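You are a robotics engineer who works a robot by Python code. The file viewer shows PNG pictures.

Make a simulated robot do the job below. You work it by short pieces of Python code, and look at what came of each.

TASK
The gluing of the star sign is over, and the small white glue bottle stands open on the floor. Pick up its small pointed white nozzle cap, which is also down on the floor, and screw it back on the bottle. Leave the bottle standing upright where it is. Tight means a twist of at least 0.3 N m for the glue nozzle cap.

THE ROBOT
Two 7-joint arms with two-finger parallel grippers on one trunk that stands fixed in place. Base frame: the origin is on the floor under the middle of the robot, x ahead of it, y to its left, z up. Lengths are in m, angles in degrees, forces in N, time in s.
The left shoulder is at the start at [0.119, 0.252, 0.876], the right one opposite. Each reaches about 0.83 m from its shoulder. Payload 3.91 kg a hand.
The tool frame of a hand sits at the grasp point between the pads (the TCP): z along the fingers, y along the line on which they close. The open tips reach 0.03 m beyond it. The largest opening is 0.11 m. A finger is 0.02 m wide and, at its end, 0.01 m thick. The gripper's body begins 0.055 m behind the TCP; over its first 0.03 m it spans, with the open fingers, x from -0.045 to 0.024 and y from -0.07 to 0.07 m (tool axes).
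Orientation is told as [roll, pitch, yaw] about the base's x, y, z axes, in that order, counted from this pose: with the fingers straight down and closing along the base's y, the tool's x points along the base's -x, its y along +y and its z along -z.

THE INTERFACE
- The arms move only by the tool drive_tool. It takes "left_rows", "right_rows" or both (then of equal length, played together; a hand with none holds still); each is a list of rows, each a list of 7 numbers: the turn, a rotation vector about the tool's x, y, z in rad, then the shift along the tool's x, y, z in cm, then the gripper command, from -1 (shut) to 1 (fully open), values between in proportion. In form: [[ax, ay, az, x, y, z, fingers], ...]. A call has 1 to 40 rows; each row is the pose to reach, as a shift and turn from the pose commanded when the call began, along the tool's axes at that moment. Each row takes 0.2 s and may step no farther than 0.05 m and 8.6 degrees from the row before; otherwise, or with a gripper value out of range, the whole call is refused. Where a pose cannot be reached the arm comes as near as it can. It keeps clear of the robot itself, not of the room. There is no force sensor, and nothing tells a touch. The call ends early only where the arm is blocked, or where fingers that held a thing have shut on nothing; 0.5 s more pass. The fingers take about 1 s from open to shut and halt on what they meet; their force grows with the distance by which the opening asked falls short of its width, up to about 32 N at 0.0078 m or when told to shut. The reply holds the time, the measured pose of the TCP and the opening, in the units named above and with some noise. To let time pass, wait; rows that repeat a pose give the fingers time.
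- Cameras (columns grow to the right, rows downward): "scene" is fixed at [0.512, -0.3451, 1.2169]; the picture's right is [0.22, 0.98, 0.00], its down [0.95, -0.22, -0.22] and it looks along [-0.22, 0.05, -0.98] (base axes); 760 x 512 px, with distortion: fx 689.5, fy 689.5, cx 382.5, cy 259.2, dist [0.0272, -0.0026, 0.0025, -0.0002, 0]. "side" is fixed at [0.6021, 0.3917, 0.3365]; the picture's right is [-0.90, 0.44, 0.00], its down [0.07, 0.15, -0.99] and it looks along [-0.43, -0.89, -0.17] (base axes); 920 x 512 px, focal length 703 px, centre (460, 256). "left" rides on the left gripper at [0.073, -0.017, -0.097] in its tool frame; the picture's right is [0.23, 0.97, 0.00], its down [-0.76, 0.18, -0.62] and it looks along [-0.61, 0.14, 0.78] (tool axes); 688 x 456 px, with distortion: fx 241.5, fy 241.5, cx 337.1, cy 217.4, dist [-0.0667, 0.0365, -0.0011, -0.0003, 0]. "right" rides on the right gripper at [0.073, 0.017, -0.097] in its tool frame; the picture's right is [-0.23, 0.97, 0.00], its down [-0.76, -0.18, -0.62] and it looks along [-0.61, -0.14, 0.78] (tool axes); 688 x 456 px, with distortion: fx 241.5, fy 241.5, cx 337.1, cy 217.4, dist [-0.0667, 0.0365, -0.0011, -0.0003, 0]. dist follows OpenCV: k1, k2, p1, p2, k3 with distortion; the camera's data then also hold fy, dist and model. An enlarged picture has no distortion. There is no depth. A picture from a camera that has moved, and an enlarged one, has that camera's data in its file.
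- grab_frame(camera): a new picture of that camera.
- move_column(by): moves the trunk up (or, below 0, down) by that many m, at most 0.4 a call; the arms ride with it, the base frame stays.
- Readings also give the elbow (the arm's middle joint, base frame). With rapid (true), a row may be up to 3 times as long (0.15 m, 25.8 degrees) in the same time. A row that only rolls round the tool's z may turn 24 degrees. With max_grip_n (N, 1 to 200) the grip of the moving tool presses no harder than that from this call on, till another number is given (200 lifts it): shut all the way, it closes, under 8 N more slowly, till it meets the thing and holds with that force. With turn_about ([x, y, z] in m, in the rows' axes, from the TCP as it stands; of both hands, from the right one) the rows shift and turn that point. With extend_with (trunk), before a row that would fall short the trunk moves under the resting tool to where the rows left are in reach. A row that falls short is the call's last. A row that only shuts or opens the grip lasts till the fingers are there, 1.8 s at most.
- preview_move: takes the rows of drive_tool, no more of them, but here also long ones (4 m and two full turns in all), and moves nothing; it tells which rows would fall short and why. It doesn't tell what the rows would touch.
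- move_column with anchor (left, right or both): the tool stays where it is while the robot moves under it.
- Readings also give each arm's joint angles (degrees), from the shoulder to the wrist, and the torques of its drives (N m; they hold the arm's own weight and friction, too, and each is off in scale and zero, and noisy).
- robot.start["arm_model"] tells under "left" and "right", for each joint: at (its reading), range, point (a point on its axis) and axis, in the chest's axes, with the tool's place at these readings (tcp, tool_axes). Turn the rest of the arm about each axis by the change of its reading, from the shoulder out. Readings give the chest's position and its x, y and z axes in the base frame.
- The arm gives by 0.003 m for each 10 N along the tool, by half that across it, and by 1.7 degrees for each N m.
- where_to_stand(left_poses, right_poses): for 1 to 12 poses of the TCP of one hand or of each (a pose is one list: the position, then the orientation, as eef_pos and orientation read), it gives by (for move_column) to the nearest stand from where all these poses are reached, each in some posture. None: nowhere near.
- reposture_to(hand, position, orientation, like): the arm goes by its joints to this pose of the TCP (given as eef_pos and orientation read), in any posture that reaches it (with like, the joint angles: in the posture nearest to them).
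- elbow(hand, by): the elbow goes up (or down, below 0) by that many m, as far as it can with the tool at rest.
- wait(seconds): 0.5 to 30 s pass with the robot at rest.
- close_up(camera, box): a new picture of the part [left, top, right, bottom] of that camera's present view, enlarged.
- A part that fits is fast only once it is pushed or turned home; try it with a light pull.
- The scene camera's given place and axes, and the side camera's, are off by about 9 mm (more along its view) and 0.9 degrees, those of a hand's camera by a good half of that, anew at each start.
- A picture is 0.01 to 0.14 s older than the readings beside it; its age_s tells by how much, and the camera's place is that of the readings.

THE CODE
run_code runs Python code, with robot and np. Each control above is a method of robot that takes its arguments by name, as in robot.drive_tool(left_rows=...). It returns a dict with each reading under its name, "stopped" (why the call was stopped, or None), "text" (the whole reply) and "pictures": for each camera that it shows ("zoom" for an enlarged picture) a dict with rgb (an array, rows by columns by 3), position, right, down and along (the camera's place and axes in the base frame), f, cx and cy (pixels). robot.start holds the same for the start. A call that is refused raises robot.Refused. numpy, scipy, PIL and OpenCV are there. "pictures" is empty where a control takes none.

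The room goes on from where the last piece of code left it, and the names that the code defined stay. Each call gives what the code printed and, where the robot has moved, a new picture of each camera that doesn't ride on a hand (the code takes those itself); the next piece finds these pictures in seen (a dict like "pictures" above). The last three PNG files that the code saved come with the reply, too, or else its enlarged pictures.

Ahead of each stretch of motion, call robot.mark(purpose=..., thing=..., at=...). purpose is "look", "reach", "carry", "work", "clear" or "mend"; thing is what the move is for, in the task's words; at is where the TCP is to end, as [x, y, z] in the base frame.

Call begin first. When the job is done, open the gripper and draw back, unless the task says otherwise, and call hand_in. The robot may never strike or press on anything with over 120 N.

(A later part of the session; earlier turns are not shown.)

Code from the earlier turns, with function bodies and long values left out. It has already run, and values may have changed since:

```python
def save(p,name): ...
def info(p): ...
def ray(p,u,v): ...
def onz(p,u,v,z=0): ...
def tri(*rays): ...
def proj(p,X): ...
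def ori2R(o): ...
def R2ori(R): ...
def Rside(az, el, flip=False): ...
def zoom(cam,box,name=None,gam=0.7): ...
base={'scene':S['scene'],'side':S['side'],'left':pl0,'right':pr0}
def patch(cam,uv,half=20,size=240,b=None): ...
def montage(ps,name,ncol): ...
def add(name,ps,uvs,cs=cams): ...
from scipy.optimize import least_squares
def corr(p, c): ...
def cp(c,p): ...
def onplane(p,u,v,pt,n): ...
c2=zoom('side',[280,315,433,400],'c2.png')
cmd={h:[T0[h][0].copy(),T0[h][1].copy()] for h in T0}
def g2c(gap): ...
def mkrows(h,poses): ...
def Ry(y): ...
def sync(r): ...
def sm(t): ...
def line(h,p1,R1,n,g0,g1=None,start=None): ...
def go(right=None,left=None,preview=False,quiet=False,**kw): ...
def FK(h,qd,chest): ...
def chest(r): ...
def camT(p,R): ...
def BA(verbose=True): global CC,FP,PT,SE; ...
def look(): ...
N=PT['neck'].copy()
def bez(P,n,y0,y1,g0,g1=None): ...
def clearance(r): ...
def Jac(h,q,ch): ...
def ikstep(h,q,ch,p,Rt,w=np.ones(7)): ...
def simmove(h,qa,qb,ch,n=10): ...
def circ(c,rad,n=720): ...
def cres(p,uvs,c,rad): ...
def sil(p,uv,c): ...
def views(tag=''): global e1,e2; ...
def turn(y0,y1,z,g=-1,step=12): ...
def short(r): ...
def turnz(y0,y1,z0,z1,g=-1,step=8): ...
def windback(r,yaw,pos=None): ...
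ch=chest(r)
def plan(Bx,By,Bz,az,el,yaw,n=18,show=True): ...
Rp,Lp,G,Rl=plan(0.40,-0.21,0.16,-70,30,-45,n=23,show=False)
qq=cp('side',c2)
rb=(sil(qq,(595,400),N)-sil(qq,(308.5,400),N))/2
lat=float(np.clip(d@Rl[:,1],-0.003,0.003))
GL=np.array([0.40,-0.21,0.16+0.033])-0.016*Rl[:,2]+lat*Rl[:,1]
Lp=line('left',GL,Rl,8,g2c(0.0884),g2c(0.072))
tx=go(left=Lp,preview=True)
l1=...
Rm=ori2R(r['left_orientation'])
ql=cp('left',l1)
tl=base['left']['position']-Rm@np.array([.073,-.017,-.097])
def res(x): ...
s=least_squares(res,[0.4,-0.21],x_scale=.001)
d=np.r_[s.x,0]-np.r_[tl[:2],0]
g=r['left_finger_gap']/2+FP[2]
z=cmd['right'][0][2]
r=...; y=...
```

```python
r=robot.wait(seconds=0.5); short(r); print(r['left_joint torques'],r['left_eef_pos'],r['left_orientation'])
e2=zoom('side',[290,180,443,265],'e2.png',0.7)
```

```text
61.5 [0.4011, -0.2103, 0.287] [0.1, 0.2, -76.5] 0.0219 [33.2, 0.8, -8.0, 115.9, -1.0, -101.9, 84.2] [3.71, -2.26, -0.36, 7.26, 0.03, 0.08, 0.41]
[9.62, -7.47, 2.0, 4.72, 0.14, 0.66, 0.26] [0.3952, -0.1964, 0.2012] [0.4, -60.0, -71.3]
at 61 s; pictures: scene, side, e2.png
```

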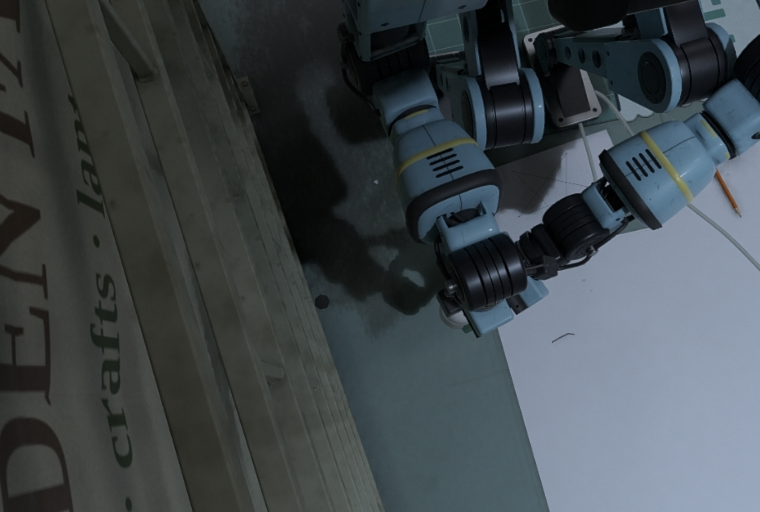

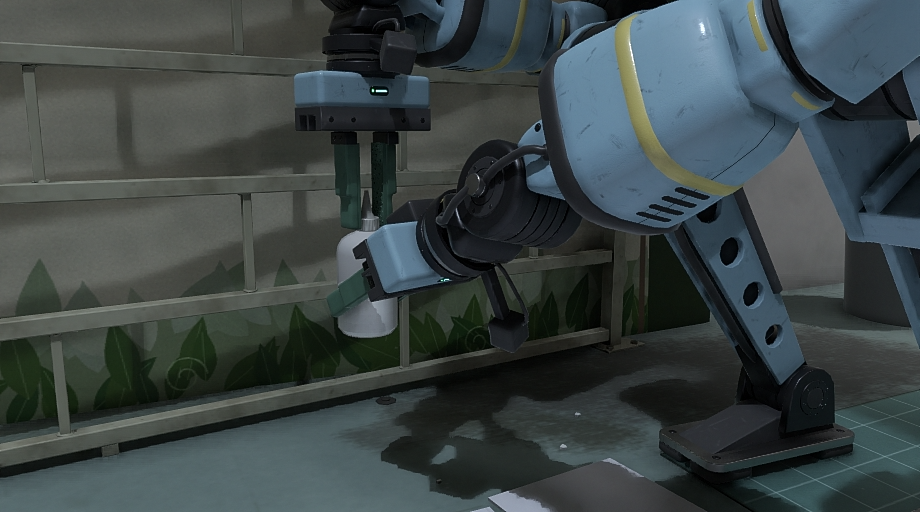

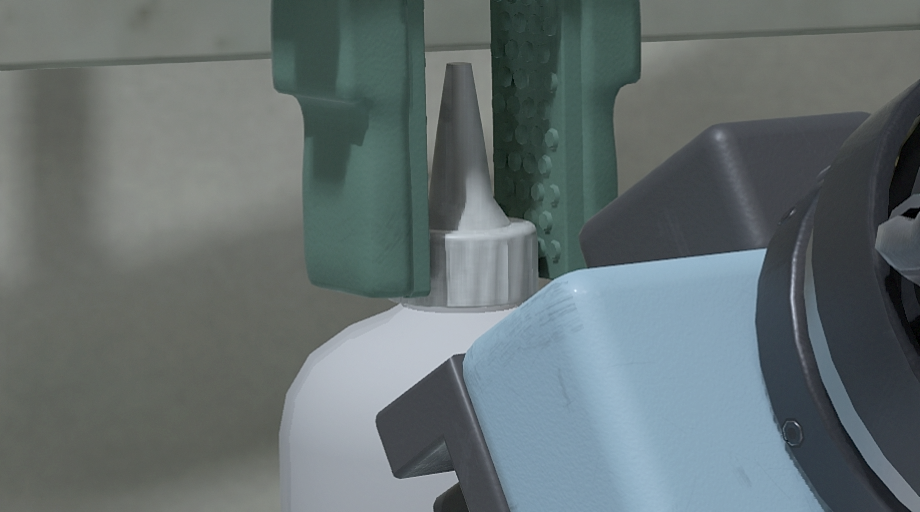

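```python
robot.mark(purpose='clear',thing='glue bottle',at=[float(v) for v in GL-0.13*Rl[:,2]])
Lp=[(GL,Rl,g2c(0.07)),(GL,Rl,g2c(0.085))]+line('left',GL-0.13*Rl[:,2],Rl,8,g2c(0.09),1)
r=go(left=Lp,quiet=True); print(r['left_eef_pos'],r['left_finger_gap']); short(r)
p0=cmd['right'][0]; N0=np.array([0.3665,-0.3726])
Rp=bez([p0,p0+[-0.008,-0.03,-0.07],np.r_[N0+[0,0.07],0.15],np.r_[N0+[0,0.003],0.143],np.r_[N0,0.134]],16,y,-120,-1)
q=np.array(r['right_joint angles'])
for i,a in enumerate(Rp):
    q=ikstep('right',q,ch,a[0],a[1])
    if i>7: clearance({**r,'right_joint angles':q})
tx=go(Rp,preview=True)
e2=zoom('side',[230,170,590,370],'e2.png',0.6); e1=zoom('right',[265,120,415,220],'e1.png',0.7)
```

```text
[0.3571, -0.0892, 0.266] 0.11
64.4 [0.4013, -0.2103, 0.287] [-0.1, 0.1, -77.3] 0.0219 [33.3, 0.5, -7.8, 115.9, -1.3, -102.1, 84.7] [3.82, -1.56, -0.86, 7.06, -0.03, -0.16, -0.05]
left joints allow a turn about the tool's z of: [290.0, 0.0]
tcp [ 0.3716 -0.3209  0.1596] forearm az -9.7 dist to railing: wrist 0.1055 forearm 0.1304 elbow 0.1909 j6 axis [-0.1688 -0.9857 -0.0005]
tcp [ 0.3691 -0.338   0.1505] forearm az -12.4 dist to railing: wrist 0.0888 forearm 0.1174 elbow 0.1868 j6 axis [-0.215  -0.9766 -0.0004]
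tcp [ 0.3677 -0.3518  0.1441] forearm az -14.7 dist to railing: wrist 0.0752 forearm 0.107 elbow 0.1838 j6 axis [-0.2545 -0.9671 -0.0004]
tcp [ 0.3669 -0.3617  0.1399] forearm az -16.6 dist to railing: wrist 0.0655 forearm 0.0997 elbow 0.1822 j6 axis [-0.2856 -0.9584 -0.0003]
tcp [ 0.3667 -0.3678  0.1371] forearm az -17.9 dist to railing: wrist 0.0595 forearm 0.0955 elbow 0.182 j6 axis [-0.3083 -0.9513 -0.0003]
tcp [ 0.3666 -0.3708  0.1352] forearm az -18.8 dist to railing: wrist 0.0566 forearm 0.0937 elbow 0.1828 j6 axis [-0.3232 -0.9464 -0.0003]
tcp [ 0.3666 -0.3718  0.1341] forearm az -19.4 dist to railing: wrist 0.0555 forearm 0.0933 elbow 0.1838 j6 axis [-0.3315 -0.9435 -0.0003]
tcp [ 0.3666 -0.372   0.1337] forearm az -19.5 dist to railing: wrist 0.0554 forearm 0.0934 elbow 0.1843 j6 axis [-0.3342 -0.9425 -0.0003]
every row is in reach
at 64 s; pictures: scene, side, e2.png, e1.png
```

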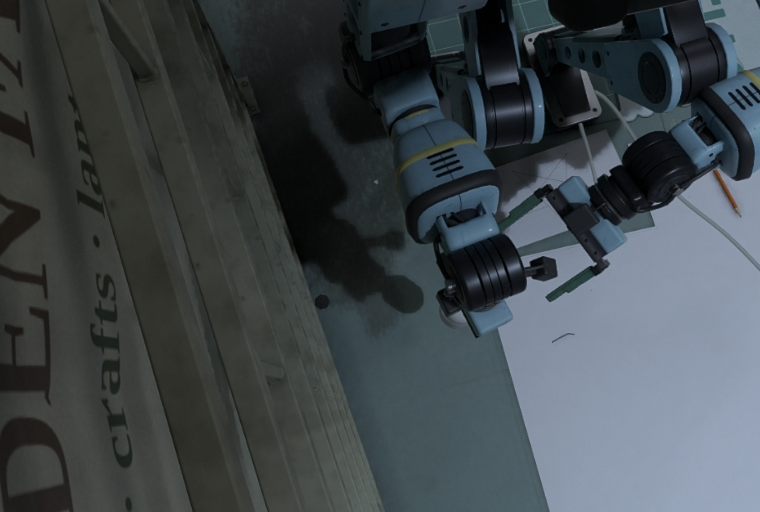

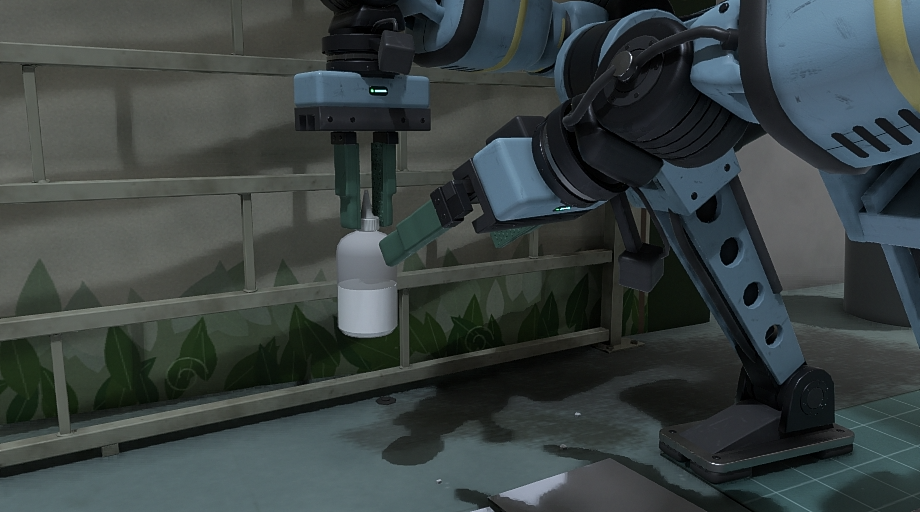

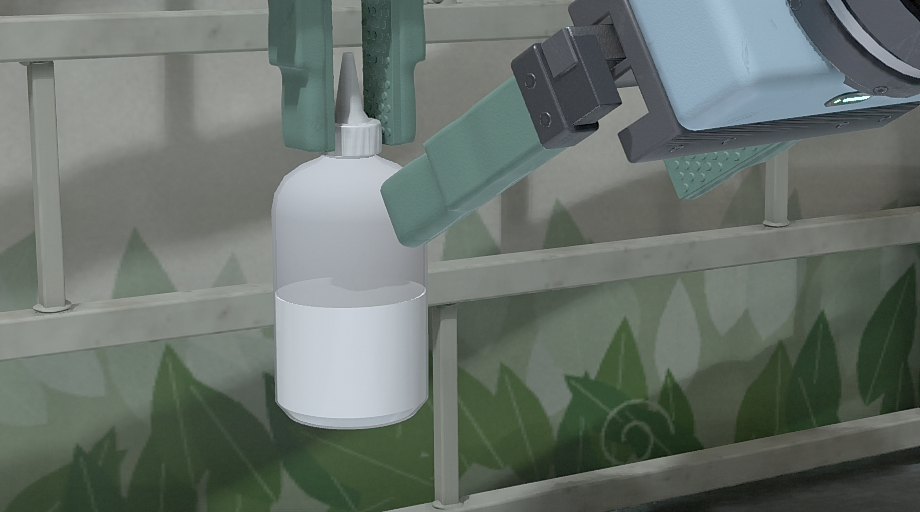

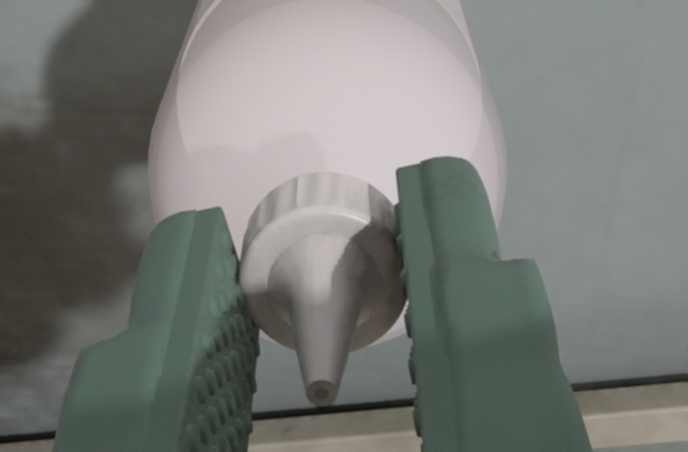

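```python
robot.mark(purpose='carry',thing='glue bottle',at=[float(N0[0]),float(N0[1]),0.1262])
cmd['right'][0]=np.array([0.4008,-0.2102,0.2866]); p0=cmd['right'][0]
Rp=bez([p0,p0+[-0.008,-0.03,-0.07],np.r_[N0+[0,0.07],0.15],np.r_[N0+[0,0.003],0.143],np.r_[N0,0.140],np.r_[N0,0.1262]],20,y,-120,-1)
r=go(Rp,quiet=True); short(r); clearance(r); y=-120
look(); print(camT(base['right'],Ry(y)))
f1=zoom('side',[310,320,500,460],'f1.png',1.0); e2=zoom('side',[285,285,438,370],'e2.png',0.6)
```

```text
68.5 [0.3659, -0.373, 0.1266] [-0.1, 0.2, -119.9] 0.0219 [34.5, 2.0, 18.9, 83.0, 6.4, -71.7, 99.8] [1.93, 2.09, 0.27, 5.25, -0.06, 0.08, 0.03]
right joints allow a turn about the tool's z of: [40.0, -360.0]
tcp [ 0.3663 -0.3724  0.1268] forearm az -20.1 dist to railing: wrist 0.0547 forearm 0.0931 elbow 0.1847 j6 axis [-0.3437 -0.9391 -0.0019]
[ 0.3663 -0.3722  0.126 ]
at 69 s; pictures: scene, side, f1.png, e2.png
```

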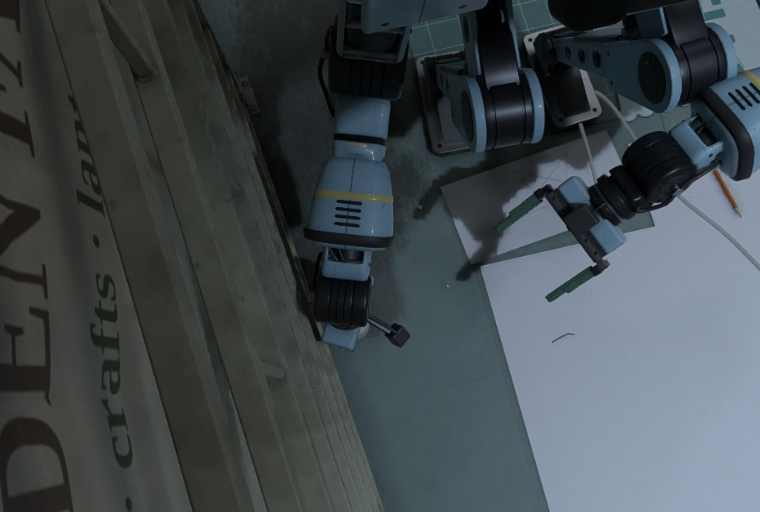

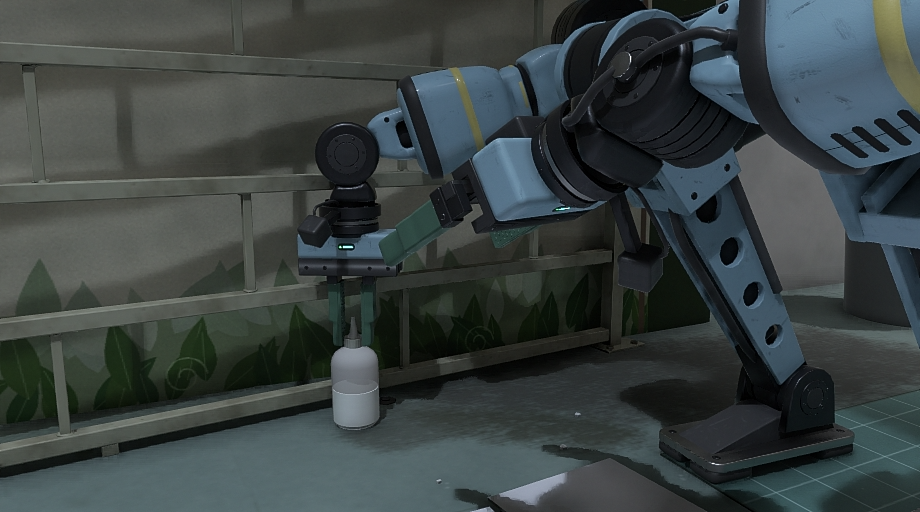

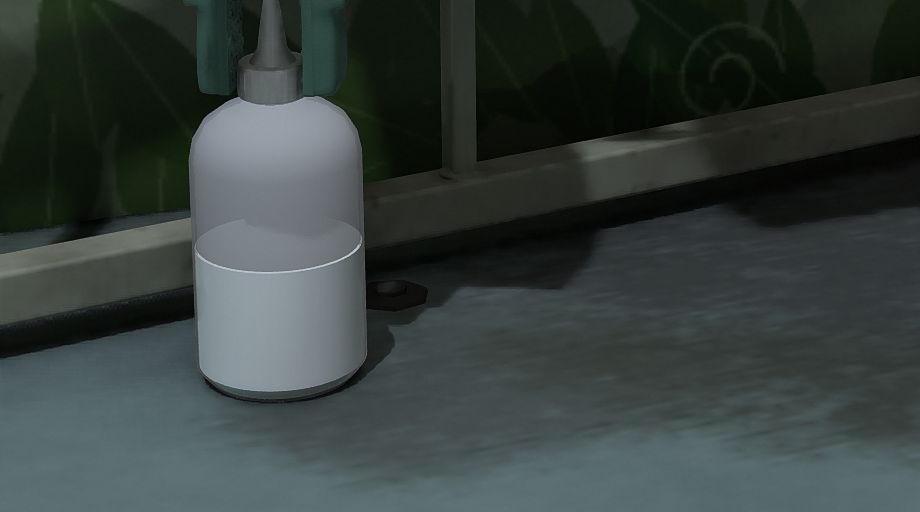

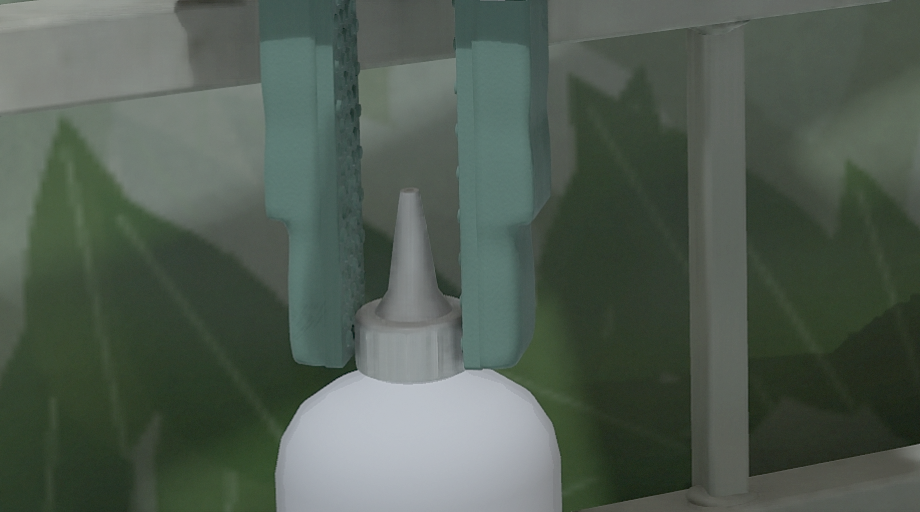

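```python
p0=cmd['right'][0].copy(); E=np.array([0.39,-0.305,0.235])
robot.mark(purpose='clear',thing='glue bottle',at=[float(v) for v in E])
Rp=[(p0-[0,0,0.0003],Ry(y),g2c(0.03)),(p0,Ry(y),g2c(0.05))]+bez([p0,p0+[0.012,0.022,0.03],p0+[0.024,0.055,0.06],E],9,y,y,g2c(0.05),g2c(0.07))
r=go(Rp,quiet=True); short(r)
f1=zoom('side',[290,300,500,450],'f1.png',0.8); e2=zoom('side',[285,285,438,370],'e2.png',0.6); f2=zoom('scene',[300,240,440,360],'f2.png',0.8)
```

```text
71.6 [0.3888, -0.3052, 0.2355] [-0.1, 0.1, -120.0] 0.0701 [32.1, -4.8, 13.2, 108.1, -1.0, -92.2, 106.0] [2.78, 0.44, -0.47, 6.7, 0.06, -0.08, -0.08]
right joints allow a turn about the tool's z of: [0.0, -360.0]
at 72 s; pictures: scene, side, f1.png, e2.png, f2.png
```

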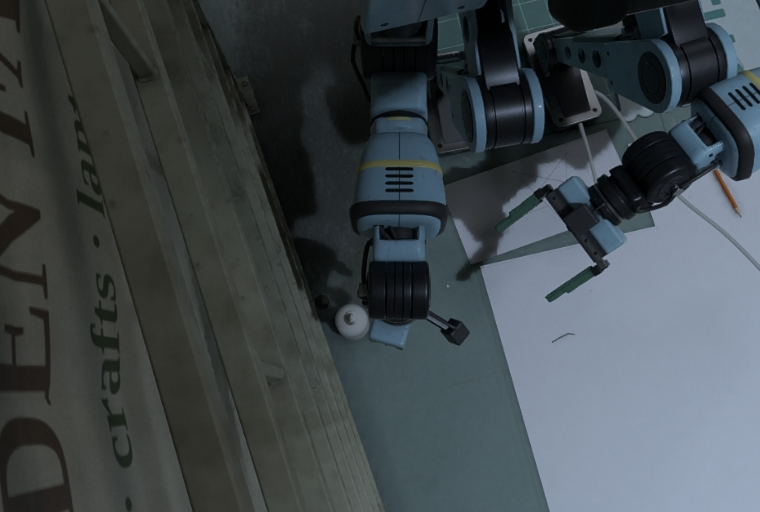

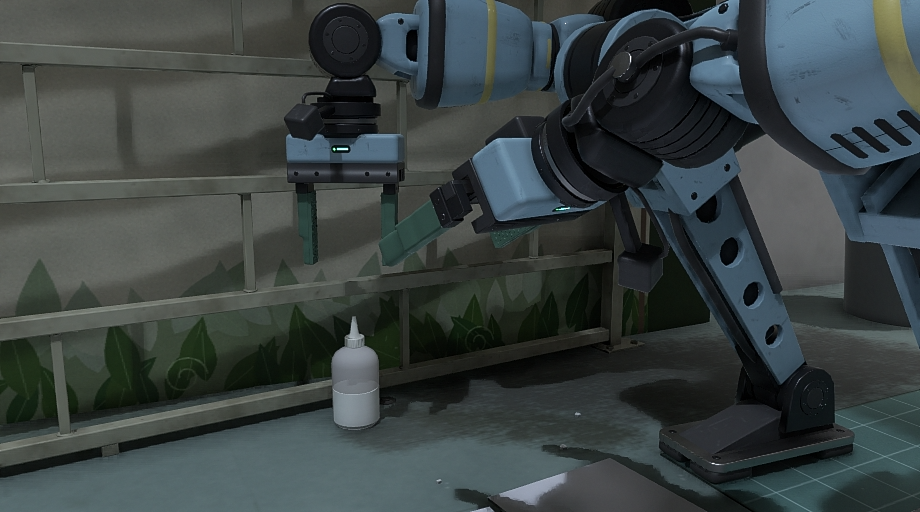

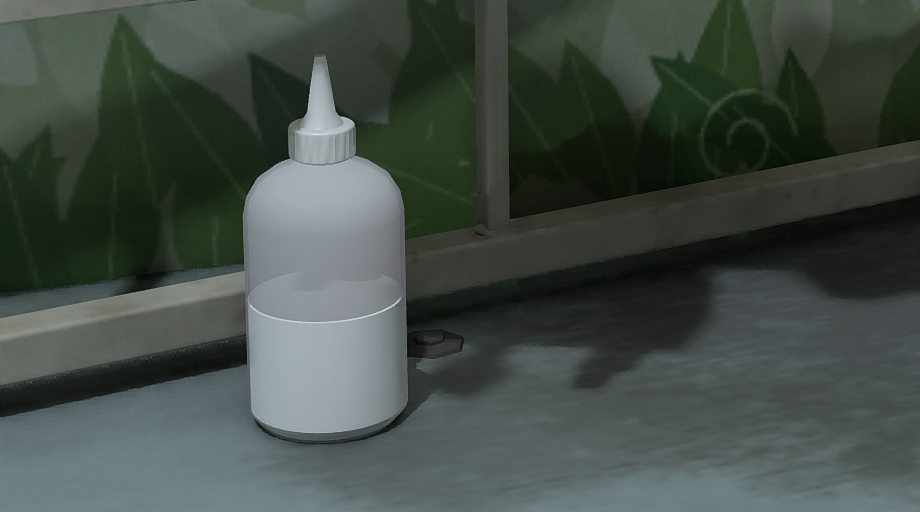

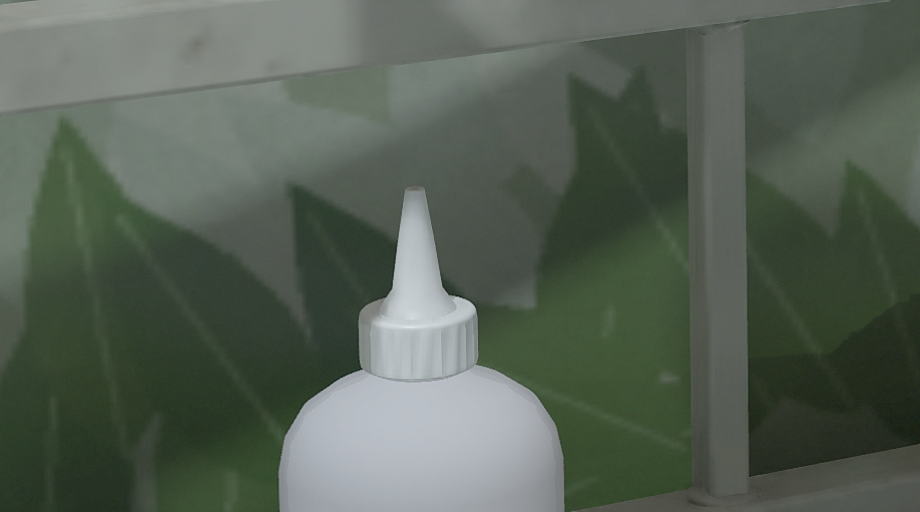

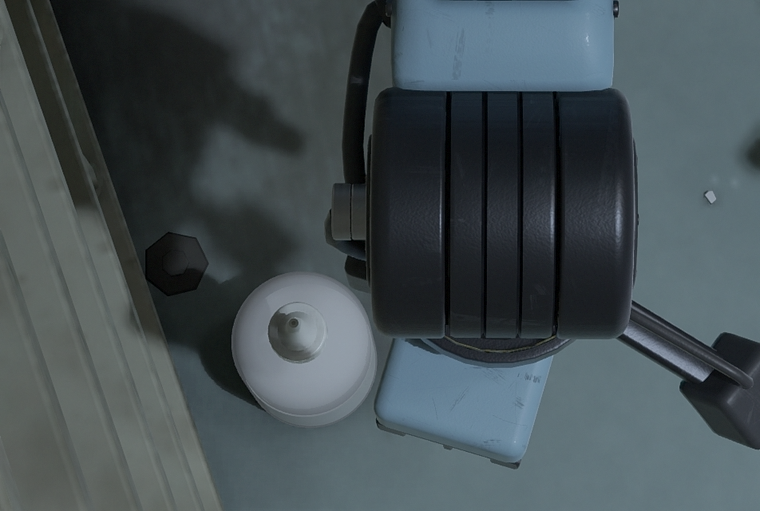

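Request:
hand_in()

```text
Handed in.
```

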